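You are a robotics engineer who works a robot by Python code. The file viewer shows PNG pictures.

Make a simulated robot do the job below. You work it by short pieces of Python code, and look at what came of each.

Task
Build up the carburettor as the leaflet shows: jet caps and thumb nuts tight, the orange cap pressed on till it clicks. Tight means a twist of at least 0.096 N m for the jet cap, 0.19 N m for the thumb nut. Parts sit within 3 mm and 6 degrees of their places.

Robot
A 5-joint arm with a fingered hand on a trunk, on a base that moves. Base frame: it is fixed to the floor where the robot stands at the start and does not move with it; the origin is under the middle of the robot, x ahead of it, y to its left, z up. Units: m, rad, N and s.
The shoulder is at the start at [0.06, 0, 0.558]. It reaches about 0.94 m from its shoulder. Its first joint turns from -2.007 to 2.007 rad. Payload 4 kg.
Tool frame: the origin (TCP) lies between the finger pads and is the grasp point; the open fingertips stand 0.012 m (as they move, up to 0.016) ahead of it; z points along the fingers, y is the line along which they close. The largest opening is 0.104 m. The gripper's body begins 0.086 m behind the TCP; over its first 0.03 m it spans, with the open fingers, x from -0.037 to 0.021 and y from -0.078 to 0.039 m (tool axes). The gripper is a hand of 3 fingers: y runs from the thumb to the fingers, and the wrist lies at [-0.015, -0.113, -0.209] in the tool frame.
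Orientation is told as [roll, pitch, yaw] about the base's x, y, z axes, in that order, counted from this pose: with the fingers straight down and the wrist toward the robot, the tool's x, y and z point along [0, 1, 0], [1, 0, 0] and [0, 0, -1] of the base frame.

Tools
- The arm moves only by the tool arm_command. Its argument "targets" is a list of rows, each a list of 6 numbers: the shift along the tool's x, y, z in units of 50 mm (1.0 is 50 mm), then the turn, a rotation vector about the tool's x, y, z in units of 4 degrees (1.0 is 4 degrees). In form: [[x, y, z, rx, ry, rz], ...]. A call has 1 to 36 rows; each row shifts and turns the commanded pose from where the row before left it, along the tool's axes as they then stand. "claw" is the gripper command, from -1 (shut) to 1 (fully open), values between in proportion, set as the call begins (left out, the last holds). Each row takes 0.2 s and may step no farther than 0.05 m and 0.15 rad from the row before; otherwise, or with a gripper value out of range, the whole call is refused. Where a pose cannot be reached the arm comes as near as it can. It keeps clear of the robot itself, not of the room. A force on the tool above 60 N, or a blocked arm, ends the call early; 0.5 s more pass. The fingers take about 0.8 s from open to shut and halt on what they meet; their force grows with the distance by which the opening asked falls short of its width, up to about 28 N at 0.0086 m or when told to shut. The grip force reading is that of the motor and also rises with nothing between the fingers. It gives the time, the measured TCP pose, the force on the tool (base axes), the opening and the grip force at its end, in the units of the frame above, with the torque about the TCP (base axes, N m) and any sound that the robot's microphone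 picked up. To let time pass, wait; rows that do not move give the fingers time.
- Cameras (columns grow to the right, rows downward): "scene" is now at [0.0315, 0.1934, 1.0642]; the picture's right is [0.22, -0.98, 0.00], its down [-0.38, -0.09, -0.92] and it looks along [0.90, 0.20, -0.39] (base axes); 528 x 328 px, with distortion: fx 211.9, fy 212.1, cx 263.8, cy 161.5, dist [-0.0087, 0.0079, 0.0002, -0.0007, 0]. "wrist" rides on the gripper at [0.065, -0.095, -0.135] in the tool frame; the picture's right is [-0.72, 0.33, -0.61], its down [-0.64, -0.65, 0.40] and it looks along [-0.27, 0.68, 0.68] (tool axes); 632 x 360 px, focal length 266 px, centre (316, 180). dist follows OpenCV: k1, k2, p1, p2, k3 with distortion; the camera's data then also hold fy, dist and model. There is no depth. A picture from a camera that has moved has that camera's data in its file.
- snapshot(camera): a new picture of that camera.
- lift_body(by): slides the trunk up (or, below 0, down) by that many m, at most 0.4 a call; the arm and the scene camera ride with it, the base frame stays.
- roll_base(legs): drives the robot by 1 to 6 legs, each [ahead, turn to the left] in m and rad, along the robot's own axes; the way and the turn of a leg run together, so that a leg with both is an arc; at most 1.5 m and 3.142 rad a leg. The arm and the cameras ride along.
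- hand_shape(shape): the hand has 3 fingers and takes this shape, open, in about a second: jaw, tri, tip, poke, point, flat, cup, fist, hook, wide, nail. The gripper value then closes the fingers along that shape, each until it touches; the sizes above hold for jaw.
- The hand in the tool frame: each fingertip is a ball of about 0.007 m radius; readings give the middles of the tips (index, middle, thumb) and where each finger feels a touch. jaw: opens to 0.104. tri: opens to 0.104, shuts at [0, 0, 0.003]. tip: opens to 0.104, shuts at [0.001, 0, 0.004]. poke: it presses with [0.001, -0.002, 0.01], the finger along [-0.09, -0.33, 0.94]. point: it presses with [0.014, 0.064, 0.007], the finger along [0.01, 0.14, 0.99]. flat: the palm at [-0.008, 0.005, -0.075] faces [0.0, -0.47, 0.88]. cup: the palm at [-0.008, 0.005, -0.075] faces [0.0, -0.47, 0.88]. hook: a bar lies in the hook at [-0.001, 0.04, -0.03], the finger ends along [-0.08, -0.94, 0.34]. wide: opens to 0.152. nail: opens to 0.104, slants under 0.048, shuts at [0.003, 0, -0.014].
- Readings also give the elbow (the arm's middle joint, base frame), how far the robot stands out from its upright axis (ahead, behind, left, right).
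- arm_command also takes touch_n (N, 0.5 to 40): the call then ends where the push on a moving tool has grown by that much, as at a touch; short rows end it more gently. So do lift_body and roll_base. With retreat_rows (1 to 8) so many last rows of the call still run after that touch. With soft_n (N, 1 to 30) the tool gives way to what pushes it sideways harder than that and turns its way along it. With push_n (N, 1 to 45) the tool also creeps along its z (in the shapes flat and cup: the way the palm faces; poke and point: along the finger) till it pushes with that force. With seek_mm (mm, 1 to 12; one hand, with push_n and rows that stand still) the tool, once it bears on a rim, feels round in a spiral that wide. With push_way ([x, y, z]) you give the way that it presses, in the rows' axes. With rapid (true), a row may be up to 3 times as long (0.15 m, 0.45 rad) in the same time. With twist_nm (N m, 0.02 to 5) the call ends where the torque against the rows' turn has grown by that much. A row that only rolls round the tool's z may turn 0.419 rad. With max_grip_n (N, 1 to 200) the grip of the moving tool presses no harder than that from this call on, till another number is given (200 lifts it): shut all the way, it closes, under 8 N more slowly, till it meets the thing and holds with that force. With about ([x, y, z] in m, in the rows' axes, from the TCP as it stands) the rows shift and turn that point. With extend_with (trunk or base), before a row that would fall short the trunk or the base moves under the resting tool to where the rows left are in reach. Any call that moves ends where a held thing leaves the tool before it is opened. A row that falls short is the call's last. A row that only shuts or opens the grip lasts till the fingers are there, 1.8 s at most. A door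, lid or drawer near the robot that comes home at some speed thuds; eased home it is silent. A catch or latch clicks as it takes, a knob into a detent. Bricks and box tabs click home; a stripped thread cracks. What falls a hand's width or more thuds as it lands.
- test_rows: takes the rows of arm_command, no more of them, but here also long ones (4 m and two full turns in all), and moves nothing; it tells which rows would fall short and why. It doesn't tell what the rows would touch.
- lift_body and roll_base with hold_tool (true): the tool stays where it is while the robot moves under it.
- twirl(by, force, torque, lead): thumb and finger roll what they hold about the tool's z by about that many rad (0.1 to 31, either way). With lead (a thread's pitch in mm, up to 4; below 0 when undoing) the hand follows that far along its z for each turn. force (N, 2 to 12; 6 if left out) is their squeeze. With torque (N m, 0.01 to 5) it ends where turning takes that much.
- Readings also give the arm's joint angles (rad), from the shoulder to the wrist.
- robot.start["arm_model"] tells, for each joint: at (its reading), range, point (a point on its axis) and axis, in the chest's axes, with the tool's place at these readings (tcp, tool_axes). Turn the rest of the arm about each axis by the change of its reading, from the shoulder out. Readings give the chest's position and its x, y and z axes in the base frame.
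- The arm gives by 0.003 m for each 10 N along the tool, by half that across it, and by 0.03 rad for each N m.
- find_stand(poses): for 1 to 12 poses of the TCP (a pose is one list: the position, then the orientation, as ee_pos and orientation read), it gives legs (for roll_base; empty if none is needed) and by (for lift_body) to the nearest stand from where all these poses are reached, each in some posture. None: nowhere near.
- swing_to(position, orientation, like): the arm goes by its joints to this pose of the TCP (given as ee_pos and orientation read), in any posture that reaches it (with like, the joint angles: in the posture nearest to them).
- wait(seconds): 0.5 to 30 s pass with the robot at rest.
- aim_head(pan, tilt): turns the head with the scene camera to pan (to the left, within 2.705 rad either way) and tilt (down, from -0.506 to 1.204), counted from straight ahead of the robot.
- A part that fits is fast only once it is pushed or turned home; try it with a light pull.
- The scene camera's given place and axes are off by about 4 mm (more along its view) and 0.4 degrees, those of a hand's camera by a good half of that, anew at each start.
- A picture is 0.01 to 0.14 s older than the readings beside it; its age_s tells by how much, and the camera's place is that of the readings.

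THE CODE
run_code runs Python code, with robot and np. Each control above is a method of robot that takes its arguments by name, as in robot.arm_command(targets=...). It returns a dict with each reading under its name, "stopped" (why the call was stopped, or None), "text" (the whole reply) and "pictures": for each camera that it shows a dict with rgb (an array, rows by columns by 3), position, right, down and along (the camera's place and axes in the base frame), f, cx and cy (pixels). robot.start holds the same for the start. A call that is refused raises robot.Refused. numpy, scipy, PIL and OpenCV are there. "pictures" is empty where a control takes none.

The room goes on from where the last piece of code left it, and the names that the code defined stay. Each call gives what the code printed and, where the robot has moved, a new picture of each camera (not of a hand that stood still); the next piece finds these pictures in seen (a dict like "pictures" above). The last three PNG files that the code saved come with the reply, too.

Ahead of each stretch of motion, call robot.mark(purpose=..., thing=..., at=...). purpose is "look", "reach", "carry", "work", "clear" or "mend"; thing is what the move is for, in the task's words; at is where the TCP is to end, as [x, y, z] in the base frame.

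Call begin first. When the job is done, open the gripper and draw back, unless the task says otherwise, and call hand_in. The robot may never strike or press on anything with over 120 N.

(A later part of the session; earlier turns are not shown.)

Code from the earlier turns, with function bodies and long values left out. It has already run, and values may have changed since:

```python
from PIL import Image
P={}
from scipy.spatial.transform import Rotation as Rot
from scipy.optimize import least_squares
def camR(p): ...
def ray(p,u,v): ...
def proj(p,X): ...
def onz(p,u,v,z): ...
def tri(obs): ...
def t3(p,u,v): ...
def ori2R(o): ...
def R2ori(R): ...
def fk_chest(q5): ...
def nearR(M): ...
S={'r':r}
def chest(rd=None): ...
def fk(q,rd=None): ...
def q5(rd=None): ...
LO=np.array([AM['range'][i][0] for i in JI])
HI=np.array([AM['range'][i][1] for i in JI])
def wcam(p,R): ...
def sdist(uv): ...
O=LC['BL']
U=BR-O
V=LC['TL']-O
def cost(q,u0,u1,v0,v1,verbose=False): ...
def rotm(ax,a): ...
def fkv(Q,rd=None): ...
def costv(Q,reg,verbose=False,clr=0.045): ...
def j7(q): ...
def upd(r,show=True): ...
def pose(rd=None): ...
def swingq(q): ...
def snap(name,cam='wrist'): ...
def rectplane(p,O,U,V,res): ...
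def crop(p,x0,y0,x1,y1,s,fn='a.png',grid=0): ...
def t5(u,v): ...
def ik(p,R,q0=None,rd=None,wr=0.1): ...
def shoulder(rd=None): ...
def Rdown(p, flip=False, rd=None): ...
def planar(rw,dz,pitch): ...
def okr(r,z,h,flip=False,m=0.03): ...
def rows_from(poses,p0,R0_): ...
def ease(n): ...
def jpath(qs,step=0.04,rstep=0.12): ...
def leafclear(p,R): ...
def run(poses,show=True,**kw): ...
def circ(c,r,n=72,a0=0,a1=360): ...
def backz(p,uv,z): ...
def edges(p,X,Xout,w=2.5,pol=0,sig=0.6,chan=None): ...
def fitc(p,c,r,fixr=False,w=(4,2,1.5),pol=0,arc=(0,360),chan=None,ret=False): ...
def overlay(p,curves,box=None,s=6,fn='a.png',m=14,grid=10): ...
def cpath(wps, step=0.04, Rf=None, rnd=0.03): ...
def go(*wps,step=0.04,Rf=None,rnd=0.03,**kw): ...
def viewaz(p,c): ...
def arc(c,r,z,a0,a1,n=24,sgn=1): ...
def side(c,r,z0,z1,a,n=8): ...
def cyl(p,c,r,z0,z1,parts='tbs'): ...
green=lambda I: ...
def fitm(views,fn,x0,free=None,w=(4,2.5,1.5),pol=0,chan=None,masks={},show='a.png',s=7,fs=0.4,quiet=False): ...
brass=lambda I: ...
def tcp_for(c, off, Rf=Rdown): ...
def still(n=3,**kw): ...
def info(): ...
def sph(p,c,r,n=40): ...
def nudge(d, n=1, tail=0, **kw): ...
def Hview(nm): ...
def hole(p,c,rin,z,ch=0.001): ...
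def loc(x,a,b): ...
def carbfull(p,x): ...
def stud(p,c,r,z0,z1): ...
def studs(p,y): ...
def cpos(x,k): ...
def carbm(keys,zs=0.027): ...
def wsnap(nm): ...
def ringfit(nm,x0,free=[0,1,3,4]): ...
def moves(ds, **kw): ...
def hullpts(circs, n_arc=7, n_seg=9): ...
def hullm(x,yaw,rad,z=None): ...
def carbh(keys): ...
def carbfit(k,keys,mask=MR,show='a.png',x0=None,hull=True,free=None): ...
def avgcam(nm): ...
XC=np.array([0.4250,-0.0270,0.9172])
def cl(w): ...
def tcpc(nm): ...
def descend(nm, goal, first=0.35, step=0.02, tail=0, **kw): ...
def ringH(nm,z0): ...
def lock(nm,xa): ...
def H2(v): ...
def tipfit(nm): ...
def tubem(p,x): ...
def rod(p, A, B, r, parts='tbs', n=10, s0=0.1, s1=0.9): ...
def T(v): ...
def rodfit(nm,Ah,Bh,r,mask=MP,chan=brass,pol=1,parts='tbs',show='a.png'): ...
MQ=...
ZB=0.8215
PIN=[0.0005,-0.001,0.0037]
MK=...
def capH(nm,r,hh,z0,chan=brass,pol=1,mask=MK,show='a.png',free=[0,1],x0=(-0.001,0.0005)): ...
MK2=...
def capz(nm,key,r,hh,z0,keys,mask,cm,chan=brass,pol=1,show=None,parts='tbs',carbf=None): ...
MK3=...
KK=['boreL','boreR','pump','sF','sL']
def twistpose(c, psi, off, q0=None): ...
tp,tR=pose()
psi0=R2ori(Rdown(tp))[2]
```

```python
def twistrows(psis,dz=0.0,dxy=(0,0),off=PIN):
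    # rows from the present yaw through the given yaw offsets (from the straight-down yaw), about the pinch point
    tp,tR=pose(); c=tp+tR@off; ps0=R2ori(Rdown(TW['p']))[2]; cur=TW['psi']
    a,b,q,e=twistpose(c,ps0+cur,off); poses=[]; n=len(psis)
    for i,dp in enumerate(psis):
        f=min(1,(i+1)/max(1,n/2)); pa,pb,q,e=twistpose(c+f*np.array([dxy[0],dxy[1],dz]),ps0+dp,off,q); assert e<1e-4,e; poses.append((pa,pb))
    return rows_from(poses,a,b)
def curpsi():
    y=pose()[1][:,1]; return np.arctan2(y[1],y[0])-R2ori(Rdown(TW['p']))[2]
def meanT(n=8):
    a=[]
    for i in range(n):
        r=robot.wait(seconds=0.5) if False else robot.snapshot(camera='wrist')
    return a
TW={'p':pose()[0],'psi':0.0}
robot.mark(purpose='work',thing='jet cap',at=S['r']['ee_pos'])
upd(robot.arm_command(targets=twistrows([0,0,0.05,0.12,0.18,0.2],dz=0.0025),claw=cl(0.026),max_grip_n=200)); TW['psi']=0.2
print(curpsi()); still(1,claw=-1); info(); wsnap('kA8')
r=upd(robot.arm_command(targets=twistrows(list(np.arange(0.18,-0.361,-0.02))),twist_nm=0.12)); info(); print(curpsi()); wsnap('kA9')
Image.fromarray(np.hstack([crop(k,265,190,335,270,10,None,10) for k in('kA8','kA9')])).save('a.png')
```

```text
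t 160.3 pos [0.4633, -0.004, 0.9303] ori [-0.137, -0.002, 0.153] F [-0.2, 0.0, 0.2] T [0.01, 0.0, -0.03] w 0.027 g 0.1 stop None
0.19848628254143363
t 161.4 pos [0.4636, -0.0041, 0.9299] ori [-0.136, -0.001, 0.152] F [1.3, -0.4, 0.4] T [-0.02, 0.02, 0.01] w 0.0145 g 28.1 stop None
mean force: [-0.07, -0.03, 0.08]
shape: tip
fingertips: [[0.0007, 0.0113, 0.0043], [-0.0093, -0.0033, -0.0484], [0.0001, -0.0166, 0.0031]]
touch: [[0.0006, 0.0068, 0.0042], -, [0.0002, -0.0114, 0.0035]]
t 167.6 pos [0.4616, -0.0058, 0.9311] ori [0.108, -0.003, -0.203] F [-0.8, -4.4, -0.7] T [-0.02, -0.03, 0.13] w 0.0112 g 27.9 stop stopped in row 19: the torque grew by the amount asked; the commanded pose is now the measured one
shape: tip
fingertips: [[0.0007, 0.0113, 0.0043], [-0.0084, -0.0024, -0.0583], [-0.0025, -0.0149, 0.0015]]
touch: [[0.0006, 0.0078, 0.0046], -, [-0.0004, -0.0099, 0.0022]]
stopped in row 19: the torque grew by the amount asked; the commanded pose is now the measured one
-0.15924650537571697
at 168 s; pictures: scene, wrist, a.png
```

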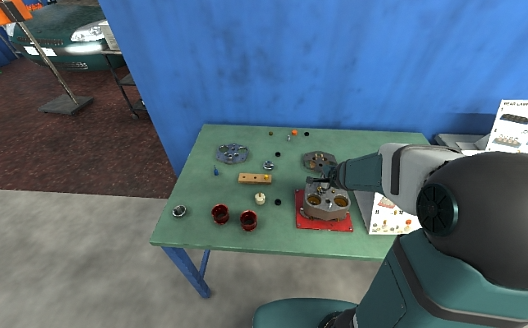

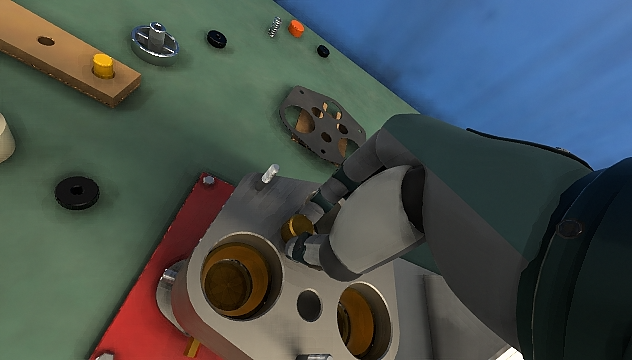

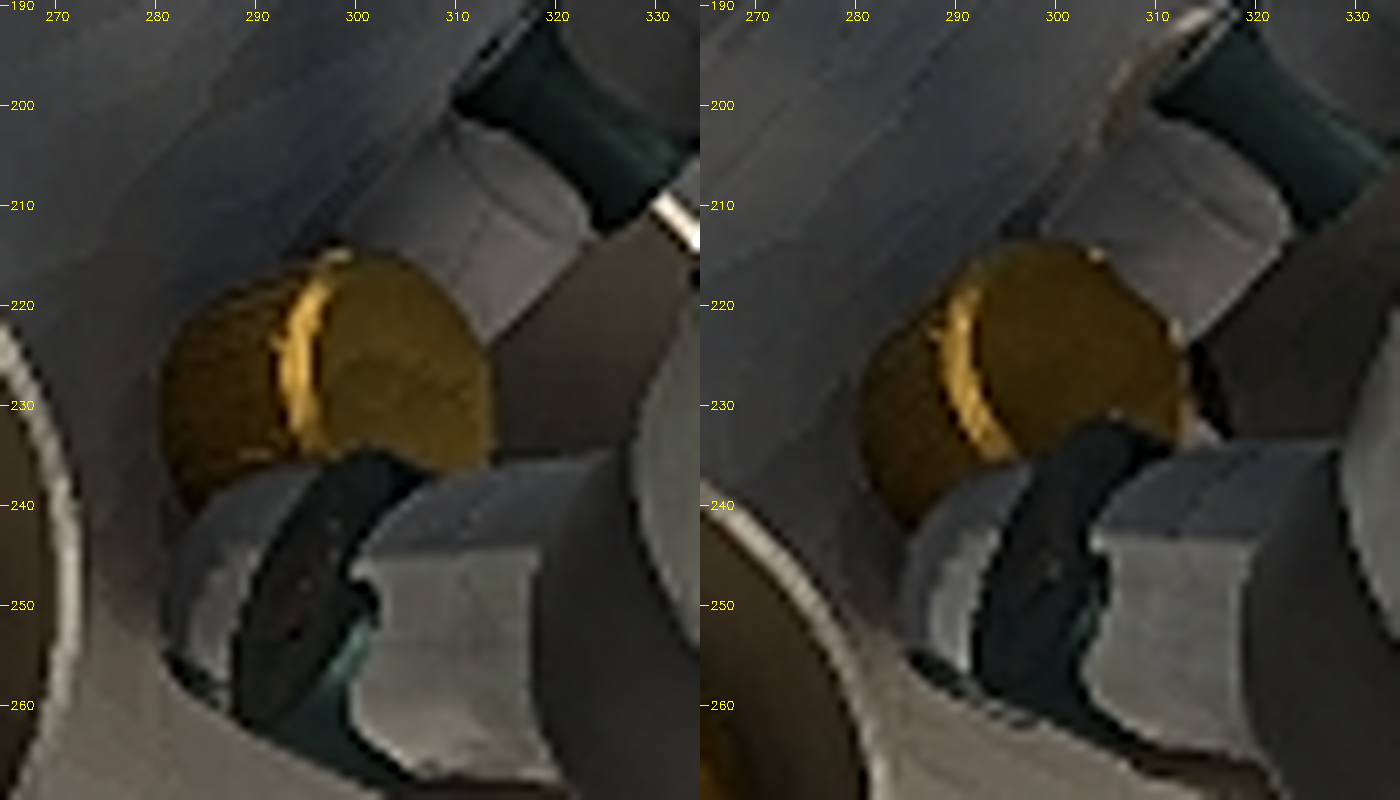

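```python
def holdT(n=4):
    a=[]
    for i in range(n):
        r=upd(robot.wait(seconds=0.5),False); a.append(r['wrist_torque']+r['force'])
    print(np.array(a)); print('mean',np.mean(a,0)); return np.mean(a,0)
holdT(5); print(S['r']['text'])
```

```text
[[-0.03  0.    0.11 -1.3  -4.6  -0.6 ]
 [-0.05  0.    0.16 -1.4  -3.8   0.  ]
 [-0.04  0.01  0.14 -0.5  -5.8  -0.2 ]
 [-0.05 -0.02  0.16 -1.3  -5.4  -0.5 ]
 [-0.07 -0.01  0.17 -0.9  -5.4   0.7 ]]
mean [-0.048 -0.004  0.148 -1.08  -5.    -0.12 ]
time: 170.1
ee_pos: [0.4615, -0.0061, 0.9311]
orientation: [0.108, -0.003, -0.203]
force: [-0.9, -5.4, 0.7]
mean force: [-1.14, -5.54, -0.11]
wrist_torque: [-0.07, -0.01, 0.17]
gripper_width: 0.0113
grip_force: 27.8
shape: tip
fingertips: [[0.0007, 0.0113, 0.0043], [-0.0084, -0.0024, -0.0583], [-0.0013, -0.0151, 0.0023]]
touch: [[0.0017, 0.0089, 0.0036], -, [0.0012, -0.0107, 0.0029]]
joint angles: [0.063, 0.056, 0.0, 2.384, 0.0, 0.045, 0.178]
elbow: [0.0857, -0.0031, 1.3849]
trunk travel left (down, up): [-0.559, 0.431]
robot x, y, heading: [-0.0307, 0.0001, -0.002]
stands out: [0.532, 0.286, 0.326, 0.326]
chest position: [-0.0293, -0.0009, 1.046]
chest axes: [[1.0, -0.0007, 0.0001], [0.0007, 1.0, 0.0006], [-0.0001, -0.0006, 1.0]]
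head pan, tilt: [0.051, 0.78]
at 170 s; pictures: scene, wrist
```

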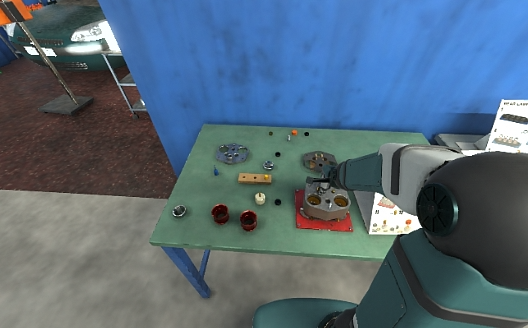

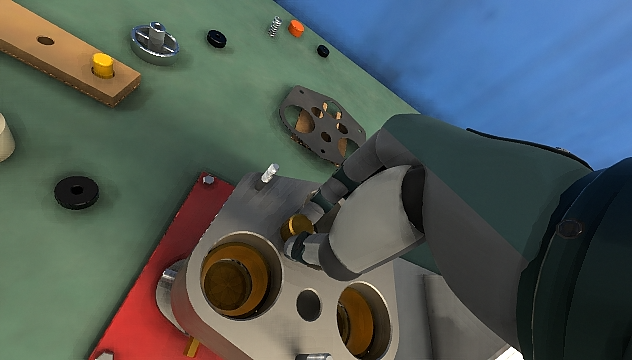

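```python
def go(*wps,step=0.04,Rf=None,rnd=0.03,blend=(1,5),**kw):
    ps=cpath(wps,step,Rf,rnd); p0,Rc=pose(); w=Rot.from_matrix((Rf or Rdown)(p0).T@Rc).as_rotvec(); n=len(ps)
    b0,b1=min(blend[0],n-1),min(blend[1],n)
    ps=[(p,R@Rot.from_rotvec(w*(1-np.clip((i+1-b0)/max(1,b1-b0),0,1))).as_matrix()) for i,(p,R) in enumerate(ps)]
    return run(ps,**kw)
for k,uv in (('rA3',(296,25)),('rA9',(288.5,34)),('tA4',(264,11))): print(backz(P[k],uv,ZB+0.007))
K2=np.array([0.911,0.182,ZB])
robot.mark(purpose='clear',thing='jet cap',at=[0.462,0.0,0.99])
still(1,claw=cl(0.034))
robot.mark(purpose='reach',thing='jet cap',at=[K2[0],K2[1],ZB+0.012])
go(pose()[0]+[0,0,0.065],[0.65,0.1,0.99],[K2[0]-0.108,K2[1]-0.002,0.91],rnd=0.04)
r=upd(robot.roll_base(legs=[[0.107,0]])); print(r['robot x, y, heading'],r['chest position'],r['joint angles'])
wsnap('kB0')
```

```text
[[0.909  0.1803 0.8285]]
[[0.9082 0.1818 0.8285]]
[[0.9078 0.182  0.8285]]
t 171.7 pos [0.4615, -0.006, 0.931] ori [0.109, 0.0, -0.205] F [0.1, -0.6, 0.2] T [0.01, 0.03, 0.03] w 0.0346 g 0.1 stop None
t 174.8 pos [0.8033, 0.1814, 0.9087] ori [-0.002, -0.003, 0.212] F [-0.5, 0.9, 0.0] T [0.02, 0.0, -0.01] w 0.0346 g 0.0 stop None
   err [ 0.3  1.4 -1.3] [-0.0013 -0.0034  0.0016]
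t 176.3 pos [0.908, 0.1797, 0.9091] ori [-0.001, -0.001, 0.21] F [-0.1, 0.6, 0.4] T [0.01, -0.02, 0.03] w 0.0346 g 0.0 stop None
[0.0737, -0.0028, -0.002] [0.0752, -0.0001, 1.0451] [-0.209, 1.155, 0.0, 0.604, 0.0, 0.735, 0.0]
at 176 s; pictures: scene, wrist
```

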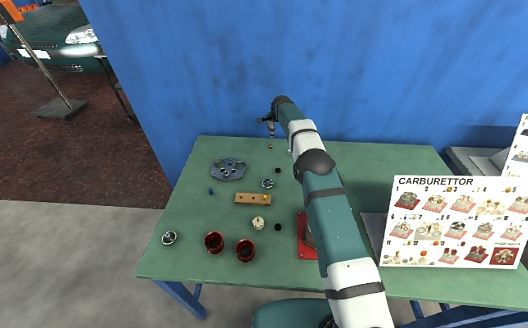

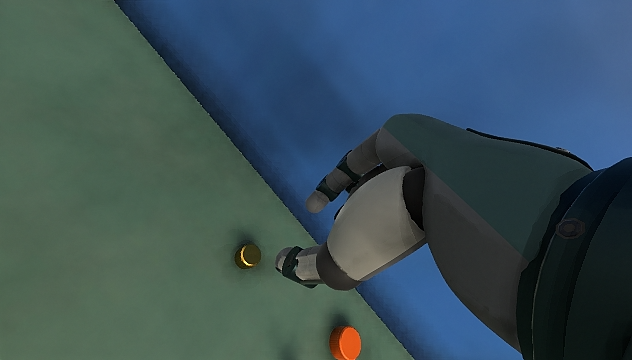

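```python
print('back edge',backz(P['kB0'],[(113,0),(205,105),(318,240),(414,358)],ZB))
c0=backz(P['kB0'],(247.5,256),ZB+0.007)[0]
xk=fitm(['kB0'],lambda p,x:cyl(p,x[:2],0.0094,ZB+.0005,ZB+0.0133,'tbs'),c0[:2],chan=brass,pol=1,s=14,w=(3,2,1.2))
g=tcp_for([xk[0],xk[1],ZB+0.009],PIN)
descend('kB0',g+[0,0,0.012],first=0.4,step=0.025); wsnap('kB1')
xk=fitm(['kB1'],lambda p,x:cyl(p,x[:2],0.0094,ZB+.0005,ZB+0.0133,'tbs'),xk,chan=brass,pol=1,s=14,w=(4,2,1.2),masks={'kB1':MQ})
```

```text
back edge [[ 0.9833  0.4496  0.8215]
 [ 0.985   0.3202  0.8215]
 [ 0.9817  0.1325  0.8215]
 [ 0.9753 -0.0507  0.8215]]
fit [905.5 180.2] med 0.15 n 60
t 177.6 pos [0.9062, 0.1793, 0.8464] ori [-0.001, -0.001, 0.212] F [-0.2, 0.1, 0.2] T [0.02, 0.02, 0.03] w 0.0346 g 0.0 stop None
fit [905.4 179.5] med 0.13 n 37
at 178 s; pictures: scene, wrist, a.png
```

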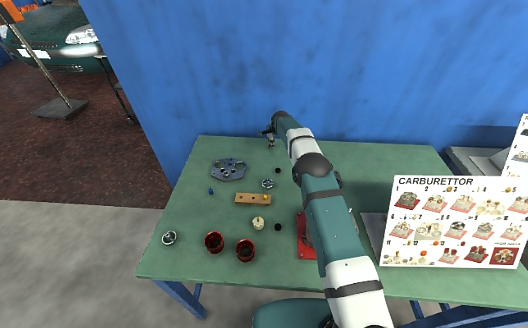

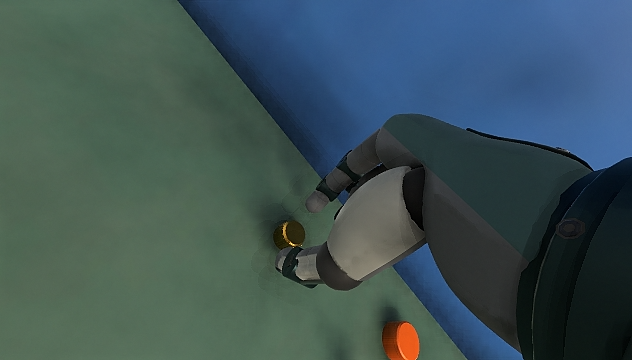

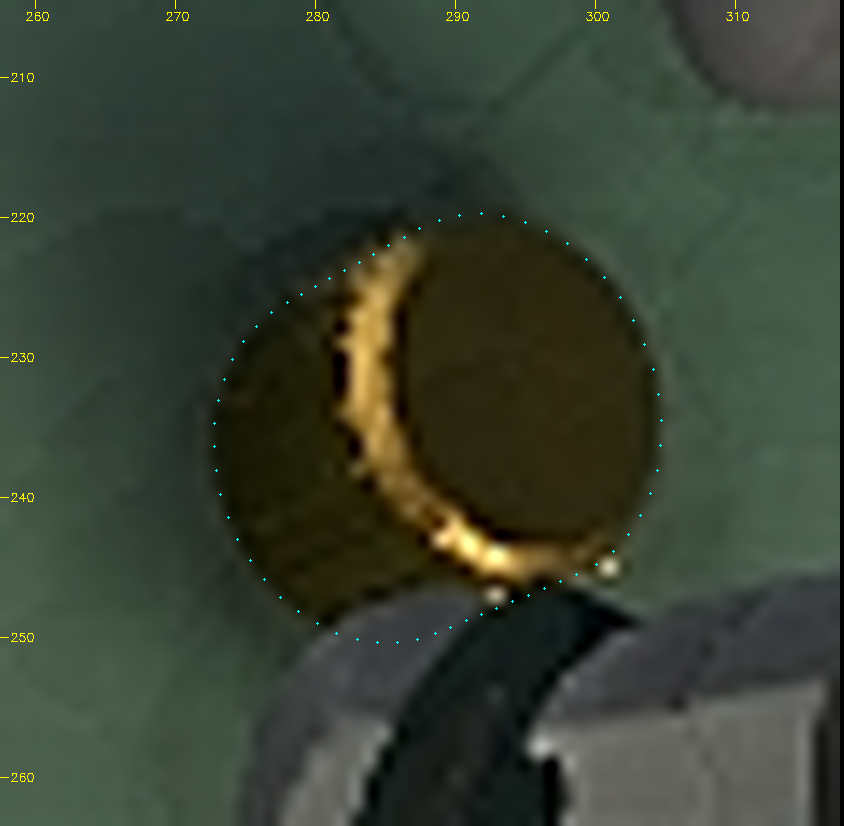

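```python
g=tcp_for([xk[0],xk[1],ZB+0.009],PIN)
descend('kB1',g,first=0.5,step=0.012,touch_n=3)
still(1,claw=-1,max_grip_n=10); info(); wsnap('kB2')
zb=ZB+0.0005-tcpc('kB2')[2]; capH('kB2',0.0094,0.0128,zb,show=None)
robot.mark(purpose='carry',thing='jet cap',at=[0.461,-0.052,0.932])
p0=pose()[0]
go(p0+[-0.005,0,0.07],[0.74,0.1,0.98],rnd=0.04); wsnap('kB3')
r=upd(robot.roll_base(legs=[[-0.105,0]])); print(r['robot x, y, heading'],r['chest position'])
xh=capH('kB3',0.0094,0.0128,zb,show=None); Kh=np.array([xh[0],xh[1],zb])
j=cpos(XC,'jetR'); t=tcp_for([j[0],j[1],XC[2]+0.008+0.009],T(Kh))
go([0.5,-0.02,0.99],t+[0,0,0.04],t+[0,0,0.01],t,rnd=0.035); info(); wsnap('kB4')
KR=['boreL','boreR','pump','float','sF','sL']
xa,tpc=carbfit('kB4',KR,mask=MK2,show='b.png')
xh=capH('kB4',0.0094,0.0128,zb)
tp,tR=pose(); d=np.r_[cpos(xa,'jetR'),xa[2]]-(tpc+tR@T(Kh)); print(d*1000)
```

```text
t 178.5 pos [0.9076, 0.1806, 0.8335] ori [-0.001, -0.001, 0.21] F [-0.7, 0.0, 0.0] T [0.03, 0.01, 0.01] w 0.0346 g 0.1 stop None
t 180.2 pos [0.9077, 0.1806, 0.8336] ori [-0.001, -0.001, 0.212] F [0.1, 0.6, 0.2] T [-0.03, 0.0, 0.01] w 0.0129 g 9.7 stop None
mean force: [-0.08, 0.27, 0.06]
shape: tip
fingertips: [[0.0013, 0.0101, 0.0041], [-0.0084, -0.0029, -0.0532], [-0.0004, -0.0176, 0.0033]]
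touch: [[0.0003, 0.0078, 0.0024], -, [0.0, -0.0119, 0.0031]]
fit [ -1.3   0.6 -11.9   9.4  12.8] med 0.16 n 36
t 182.3 pos [0.7406, 0.0989, 0.9801] ori [0.0, -0.003, 0.136] F [0.9, 0.3, -0.8] T [-0.01, 0.0, -0.03] w 0.0129 g 9.2 stop None
   err [ 0.6 -1.1  0.1] [ 0.0004 -0.003  -0.0036]
t 183.7 pos [0.6338, 0.0981, 0.9804] ori [-0.001, 0.0, 0.136] F [-0.1, -0.4, -0.5] T [-0.01, 0.01, -0.02] w 0.0129 g 10.3 stop None
[-0.0338, -0.0002, 0.003] [-0.0318, -0.0001, 1.0466]
fit [ -1.    0.5 -11.9   9.4  12.8] med 0.17 n 39
t 185.8 pos [0.462, -0.0505, 0.9461] ori [0.002, -0.003, -0.151] F [0.5, 0.2, 0.8] T [-0.03, 0.04, -0.01] w 0.0121 g 10.0 stop None
   err [0.4989 1.7132 0.0204] [ 0.0015 -0.0033  0.0032]
shape: tip
fingertips: [[0.0013, 0.0101, 0.0041], [-0.0083, -0.0024, -0.0577], [0.0, -0.0159, 0.003]]
touch: [[0.0003, 0.0076, 0.0035], -, [0.0018, -0.0102, 0.0009]]
fit [424.8 -27.6 918.3] med 0.21 n 250
kB4 true TCP [462.7874 -50.1871 945.7559] read [462.  -50.5 946.1]
fit [ -0.3   0.4 -11.9   9.4  12.8] med 0.1 n 39
[ -1.3231  -2.0415 -16.6746]
at 186 s; pictures: scene, wrist, b.png, a.png
```

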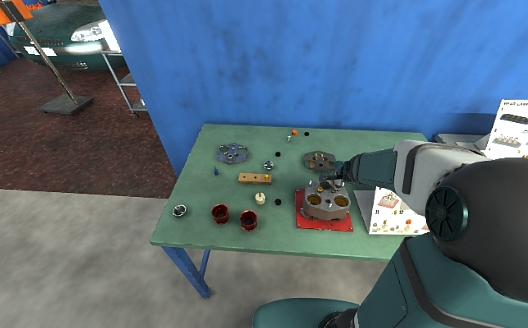

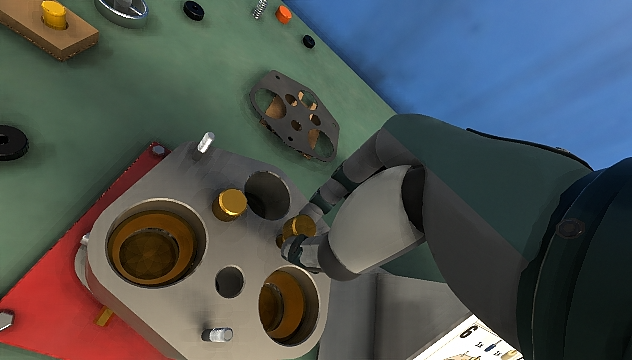

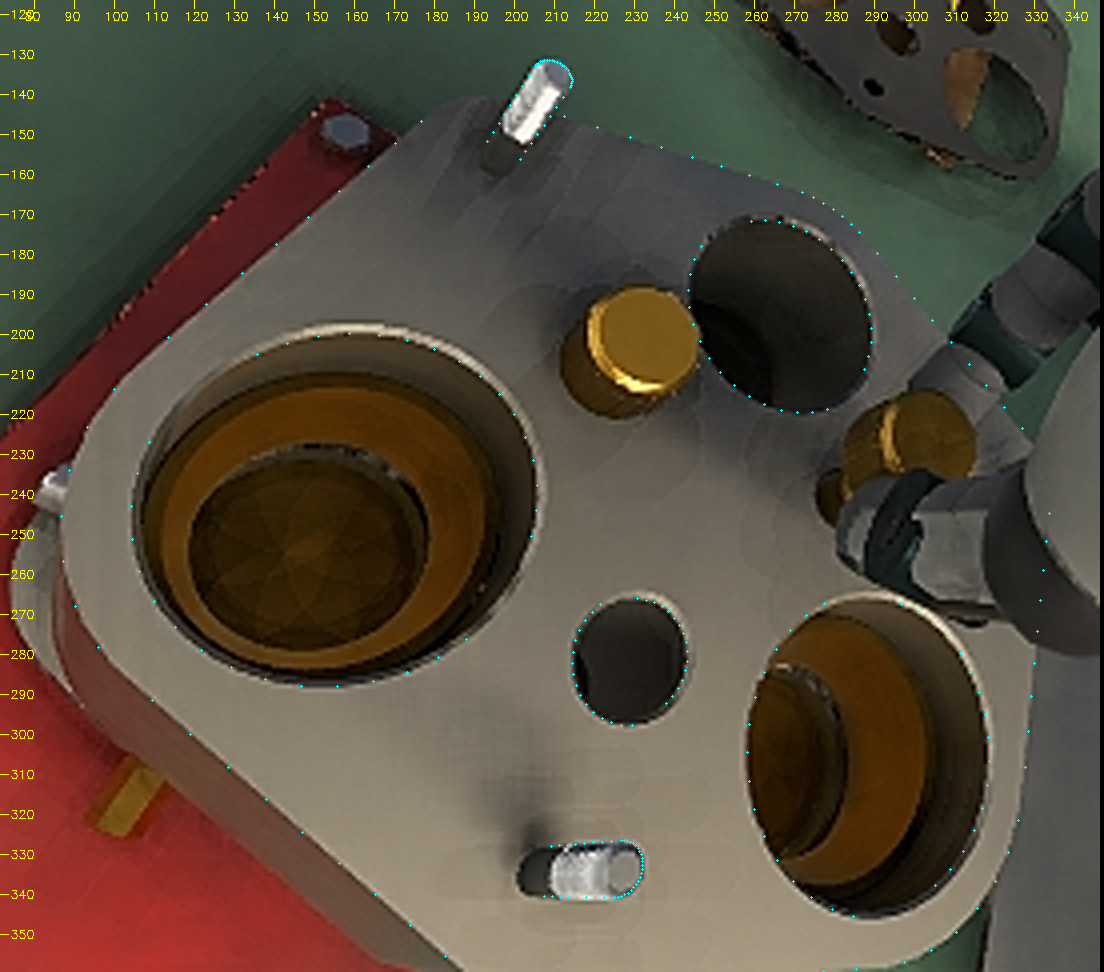

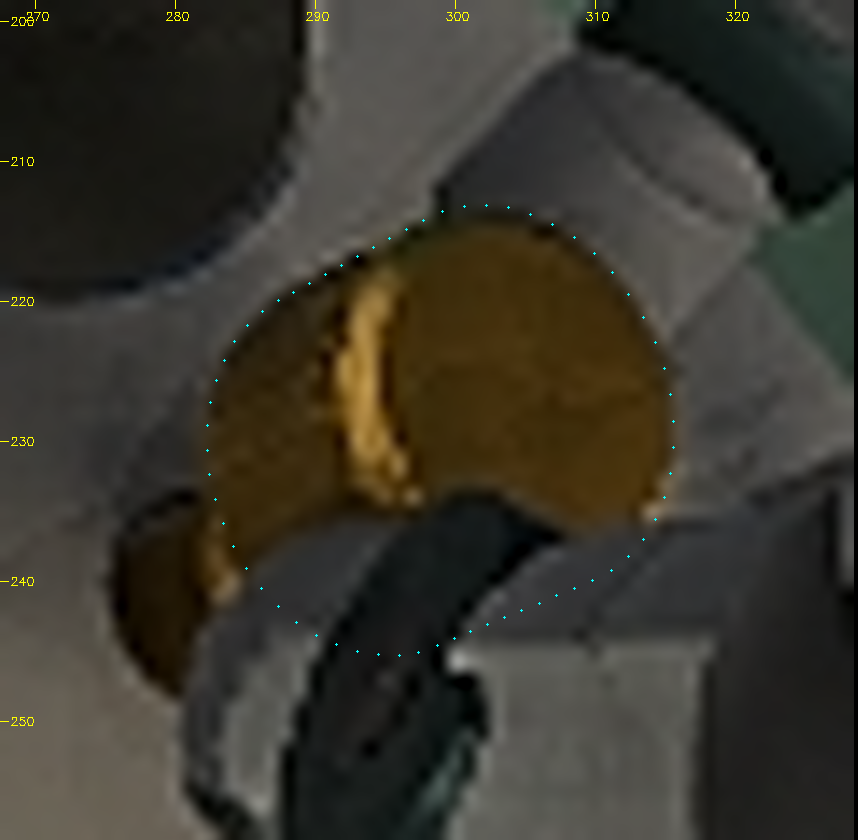

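```python
moves([[-0.0012,-0.0024,-0.003],[0,0,-0.003]]+[[0,0,-0.0015]]*8,touch_n=2.5); info(); wsnap('kB5')
capz('kB5','jetR',0.0094,0.0128,0.003,KR,MK2,MK,show='a.png')
xa,tpc=carbfit('kB5',KR,mask=MK2,show=None); print((np.r_[cpos(xa,'jetR'),xa[2]]-tpc)*1000)
```

```text
t 188.0 pos [0.462, -0.0542, 0.9308] ori [0.002, -0.001, -0.161] F [0.3, 1.3, -1.0] T [0.0, 0.01, -0.03] w 0.0122 g 10.1 stop stopped in row 9: the force on the tool changed by as much as was asked; the commanded pose now lies on the row's line, as far along as the tool got
shape: tip
fingertips: [[0.0015, 0.0119, 0.0041], [-0.0083, -0.0024, -0.0577], [0.0011, -0.0157, 0.003]]
touch: [[0.0014, 0.0081, 0.0032], -, [0.0007, -0.0105, 0.0031]]
stopped in row 9: the force on the tool changed by as much as was asked; the commanded pose now lies on the row's line, as far along as the tool got
fit [425.3 -27.3 917.2] med 0.23 n 244
kB5 true TCP [461.4218 -53.3056 931.4461] read [462.  -54.2 930.8]
kB5 bottom over top face 3.5 side -0.12
fit [425.3 -27.3 917.2] med 0.23 n 244
kB5 true TCP [461.4218 -53.3056 931.4461] read [462.  -54.2 930.8]
[ -0.7932   1.7576 -14.2461]
at 188 s; pictures: scene, wrist, a.png
```

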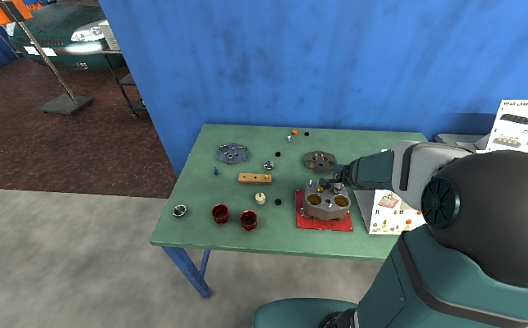

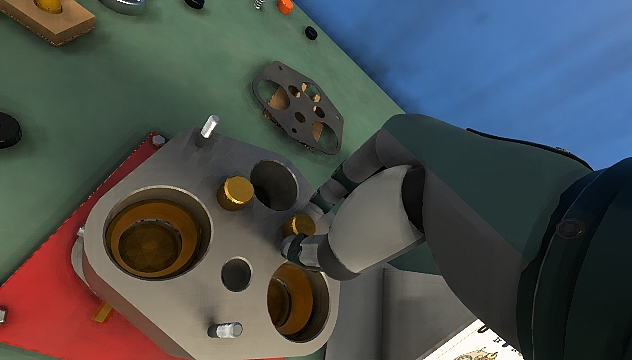

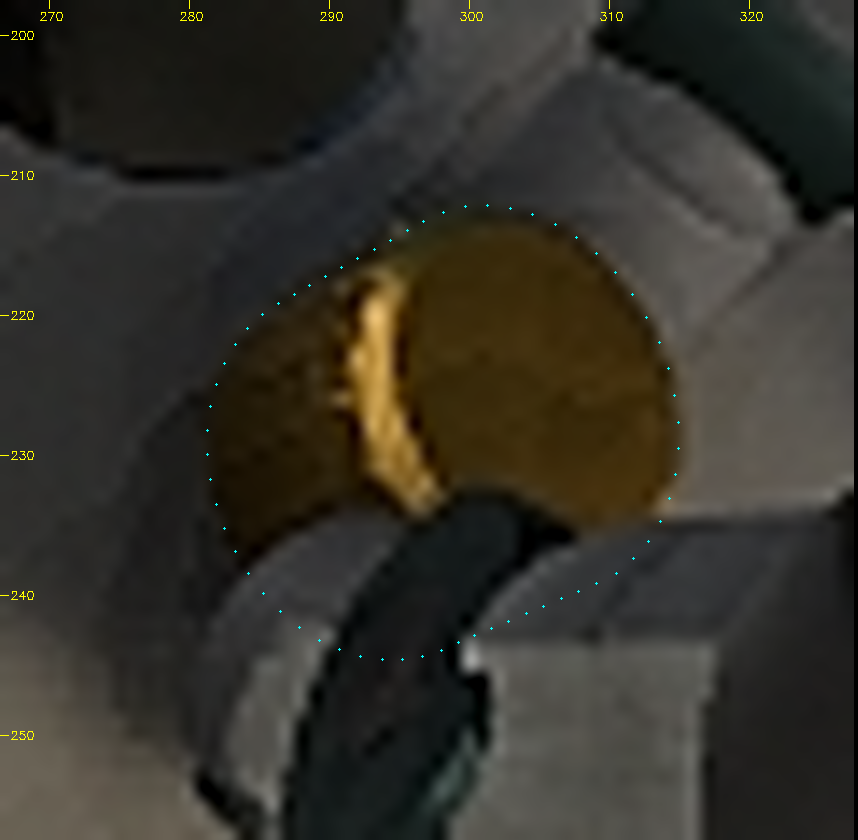

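```python
robot.mark(purpose='work',thing='jet cap',at=S['r']['ee_pos'])
r=upd(robot.twirl(by=21,force=10,torque=0.06,lead=0.6)); info(); wsnap('kB6')
capz('kB6','jetR',0.0094,0.0128,0.001,KR,MK2,MK3,show='a.png')
xa,tpc=carbfit('kB6',KR,mask=MK2,show=None); print((np.r_[cpos(xa,'jetR'),xa[2]]-tpc)*1000)
```

```text
t 229.8 pos [0.4603, -0.0543, 0.931] ori [0.002, -0.002, -0.161] F [0.0, -0.4, -0.4] T [0.02, -0.02, 0.02] w 0.0206 g 0.1 stop the twist at the wrist rose to the torque asked for
shape: tip
fingertips: [[-0.0002, 0.0166, 0.0046], [-0.008, -0.0015, -0.0513], [0.0005, -0.02, 0.0027]]
fingers rolled: 15.848
strokes: 21
stopped: the twist at the wrist rose to the torque asked for
fit [424.5 -27.1 918. ] med 0.21 n 240
kB6 true TCP [461.1123 -53.4334 930.5927] read [460.3 -54.3 931. ]
kB6 bottom over top face 0.62 side -0.04
fit [424.5 -27.1 918. ] med 0.21 n 240
kB6 true TCP [461.1123 -53.4334 930.5927] read [460.3 -54.3 931. ]
[ -0.4837   1.8855 -13.3927]
at 230 s; pictures: scene, wrist, a.png
```

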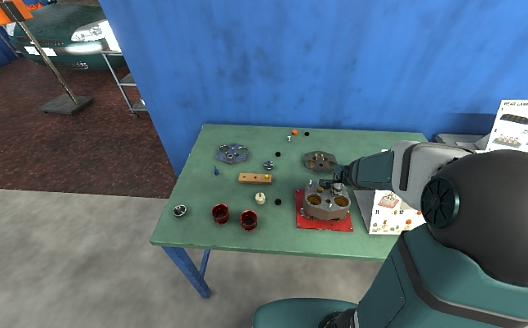

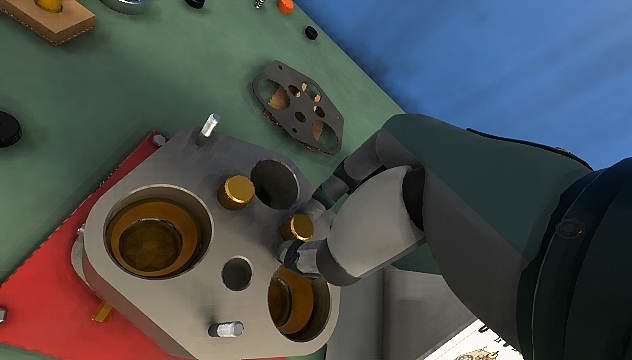

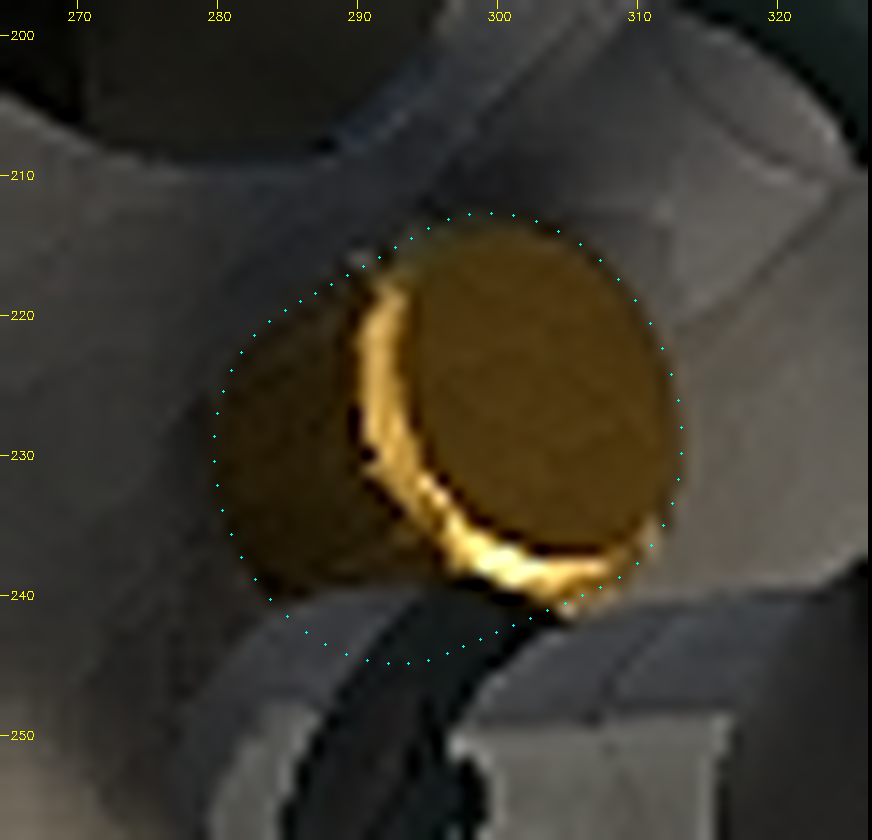

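```python
def tighten(key,xa,tpc,ztcp,nm,back=0.22,wopen=0.026,end=-0.42):
    global TW
    tp,tR=pose(); TW={'p':tp,'psi':0.0}
    dxy=cpos(xa,key)-(tpc+tR@PIN)[:2]; dz=xa[2]+ztcp-tpc[2]; print('shift',dxy*1000,dz*1000)
    upd(robot.arm_command(targets=twistrows([back*.2,back*.55,back*.85,back],dz=dz,dxy=dxy),claw=cl(wopen),max_grip_n=200)); TW['psi']=back
    still(1,claw=-1); info()
    r=upd(robot.arm_command(targets=twistrows(list(np.arange(back-0.02,end-1e-6,-0.02))),twist_nm=nm)); info(); print('psi',curpsi())
    return holdT(4)
tighten('jetR',xa,tpc,0.0126,0.12); wsnap('kB7'); crop('kB7',265,190,335,270,10,'a.png',10)
```

```text
shift [0.4147 1.2255] -0.7926955173748196
t 231.0 pos [0.4615, -0.0521, 0.9287] ori [-0.145, -0.002, 0.058] F [0.1, -0.4, -0.6] T [0.01, -0.04, 0.0] w 0.0248 g 0.0 stop None
t 232.3 pos [0.4608, -0.0531, 0.9283] ori [-0.145, -0.002, 0.056] F [0.2, -3.3, -0.4] T [-0.03, 0.0, -0.03] w 0.0112 g 27.9 stop None
mean force: [0.58, -1.23, -0.05]
shape: tip
fingertips: [[-0.0002, 0.011, 0.0035], [-0.0088, -0.0038, -0.0528], [0.0, -0.0141, 0.0015]]
touch: [[0.0004, 0.0081, 0.0042], -, [0.0001, -0.0098, 0.0024]]
t 237.5 pos [0.4604, -0.0542, 0.9288] ori [0.042, 0.005, -0.215] F [-2.1, -4.6, 0.2] T [-0.01, 0.0, 0.13] w 0.0104 g 27.5 stop stopped in row 15: the torque grew by the amount asked; the commanded pose is now the measured one
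shape: tip
fingertips: [[-0.0002, 0.011, 0.0035], [-0.009, -0.0018, -0.0584], [-0.0009, -0.0146, 0.0015]]
touch: [[0.0017, 0.0084, 0.0043], -, [0.0, -0.0111, 0.0024]]
stopped in row 15: the torque grew by the amount asked; the commanded pose is now the measured one
psi -0.056742539340157716
[[-0.03 -0.01  0.12 -1.7  -4.3   0.1 ]
 [-0.04 -0.02  0.15 -2.4  -4.4   0.2 ]
 [-0.03  0.01  0.17 -1.1  -5.8  -0.4 ]
 [-0.03  0.01  0.18 -2.7  -6.2   0.1 ]]
mean [-0.0325 -0.0025  0.155  -1.975  -5.175   0.    ]
at 240 s; pictures: scene, wrist, a.png
```

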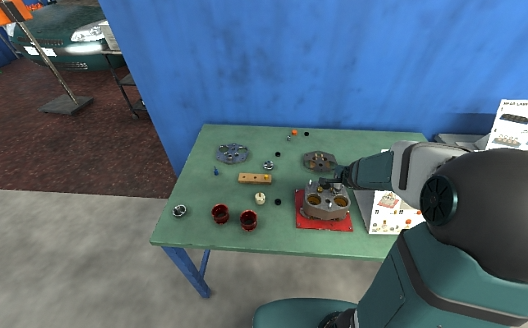

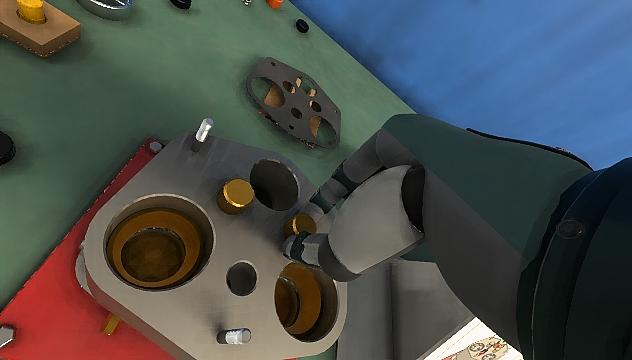

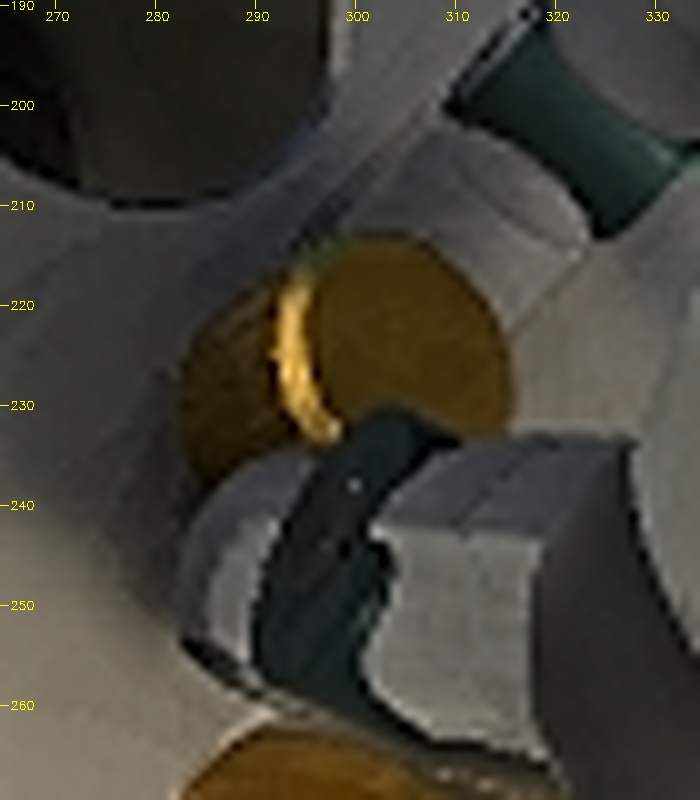

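```python
a=rectplane(P['L3'],O+0.79*U-0.01*V,U*.22,V*.29,9000); b=rectplane(P['L2'],O+0.78*U+0.58*V,U*.22,V*.29,9000)
Image.fromarray(np.hstack([a,b])).save('a.png')
a=rectplane(P['L1'],O+0.2*U+0.27*V,U*.21,V*.29,9000); b=rectplane(P['L3'],O+0.79*U+0.27*V,U*.21,V*.29,9000)
Image.fromarray(np.hstack([a,b])).save('b.png')
Image.fromarray(np.hstack([crop('rA1',0,70,125,190,7,None,10),crop('tB0',325,265,390,335,12,None,10)])).save('c.png')
```

```text
at 240 s; pictures: a.png, b.png, c.png
```

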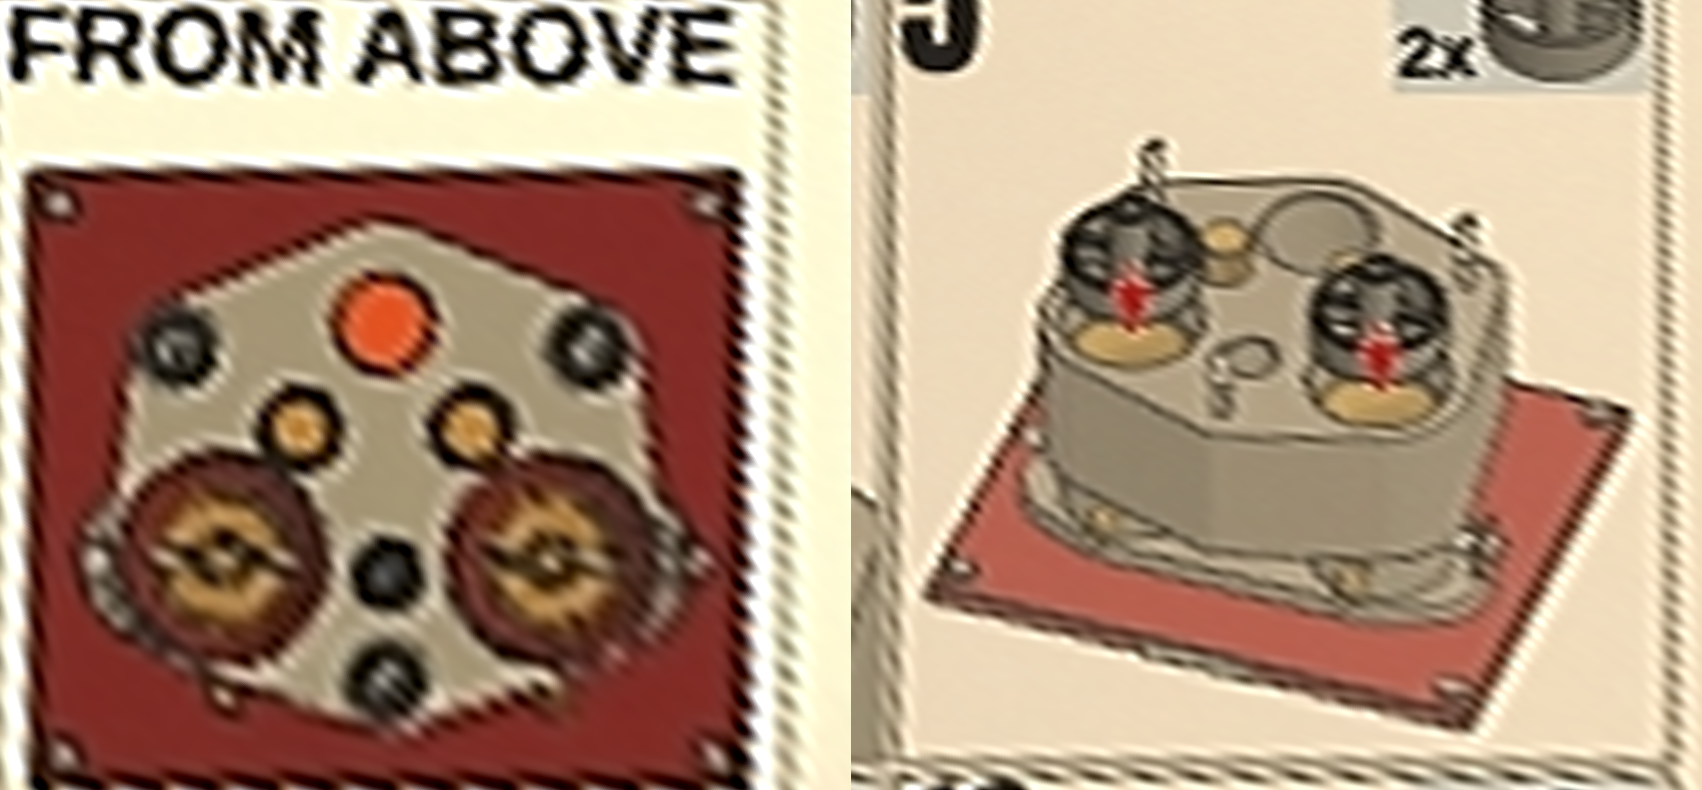

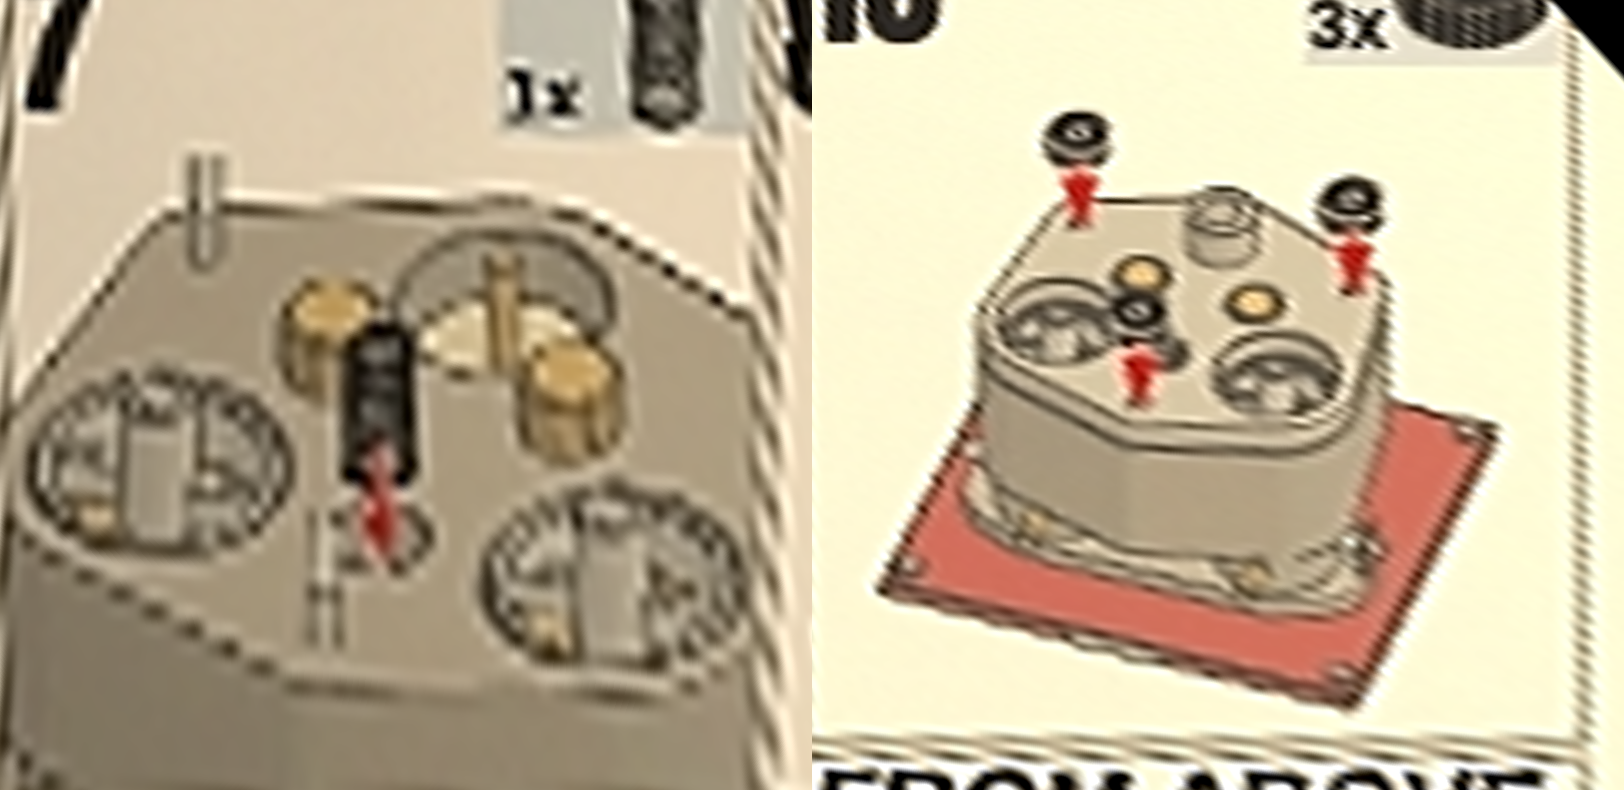

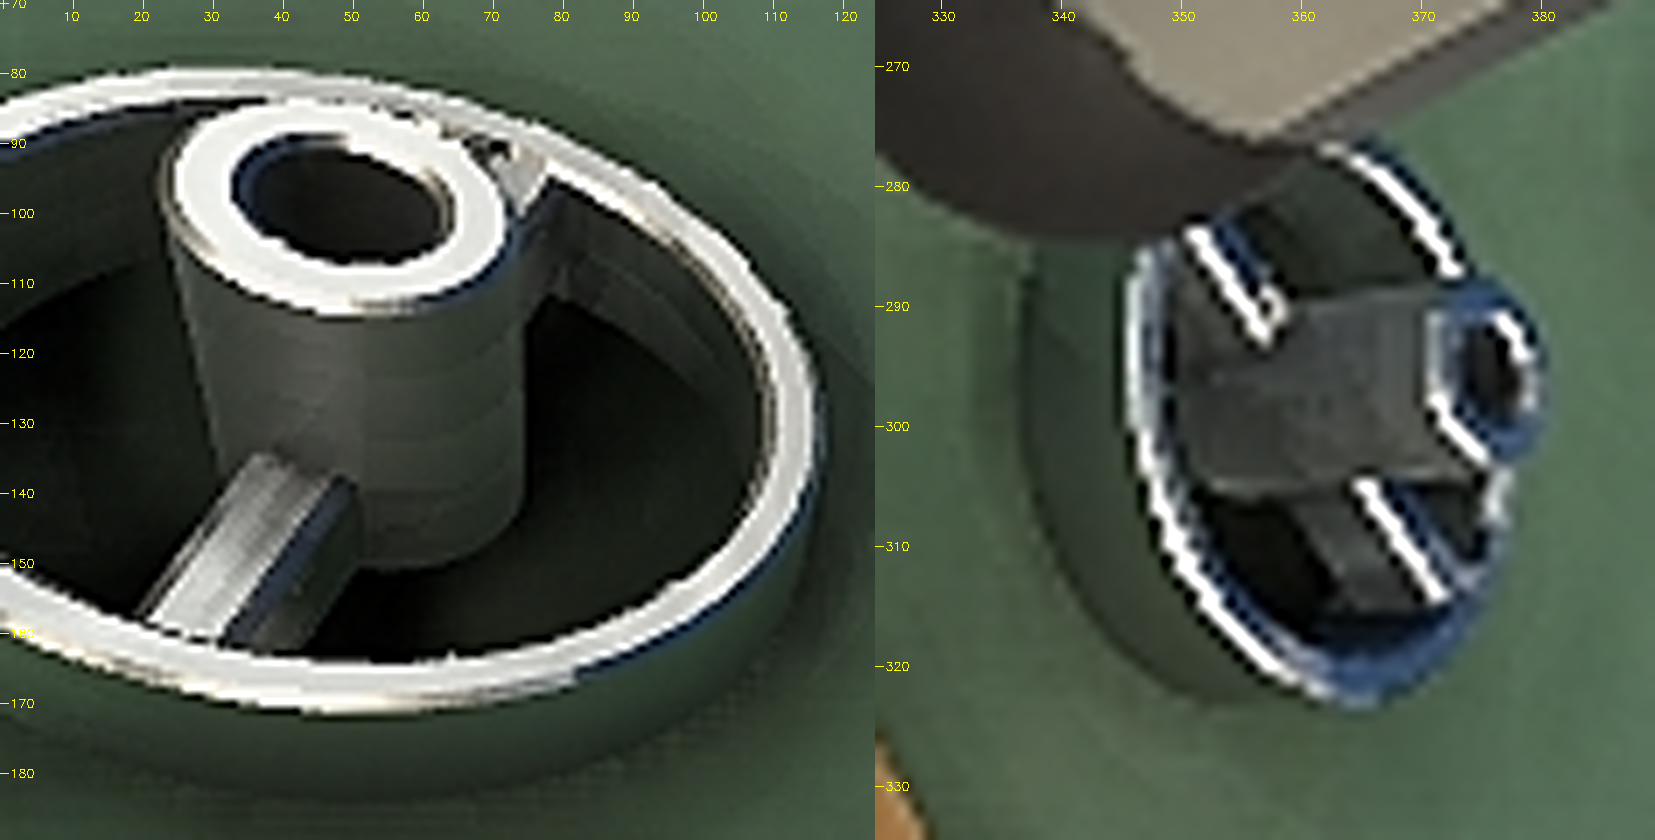

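```python
def boost(p,x,parts='tbpq'):
    # x: cx,cy,zbottom,r,h,rpost,hpost
    o=cyl(p,x[:2],x[3],x[2],x[2]+x[4],''.join(c for c in parts if c in 'tbn'))
    if 'p' in parts: o+=cyl(p,x[:2],x[5],x[2]+x[4]+.002,x[2]+x[6],'n')
    if 'q' in parts: o+=cyl(p,x[:2],x[5],x[2]+x[4]-.004,x[2]+x[6],'s')
    return o
c=backz(P['v2'],(54.5,178),ZB+0.014)[0]; print(c)
xA=fitm(['v2'],lambda p,x:boost(p,x,'tnbpq'),[c[0],c[1],ZB,0.0235,0.014,0.008,0.028],free=[0,1,3,4,5,6],w=(4,2,1.2),s=8)
c=backz(P['rA1'],(47,124),ZB+0.014)[0]; print(c)
xA2=fitm(['rA1'],lambda p,x:boost(p,x,'tnbpq'),[c[0],c[1],ZB,0.0235,0.014,0.008,0.028],free=[0,1,3,4,5,6],w=(4,2,1.2),s=6,show='b.png')
def bardir(nm,a,b,z):
    A,B=backz(P[nm],[a,b],z); d=B-A; return (np.degrees(np.arctan2(d[1],d[0]))+180)%180
print('barA',bardir('rA1',(26,159),(74,91),ZB+0.013),'barB',bardir('tB0',(352.5,282.5),(372.5,313),ZB+0.013))
print(backz(P['tB0'],(375.5,295.8),ZB+0.028))
```

```text
[0.4069 0.5121 0.8355]
fit [406.9 510.1 821.5  22.3  18.4   9.   42. ] med 0.32 n 73
[0.4074 0.5111 0.8355]
fit [408.2 509.7 821.5  22.5  14.9   8.1  32.6] med 0.16 n 56
barA 63.31613641070925 barB 94.27122679435675
[[0.6673 0.1822 0.8495]]
at 240 s; pictures: a.png, b.png
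```

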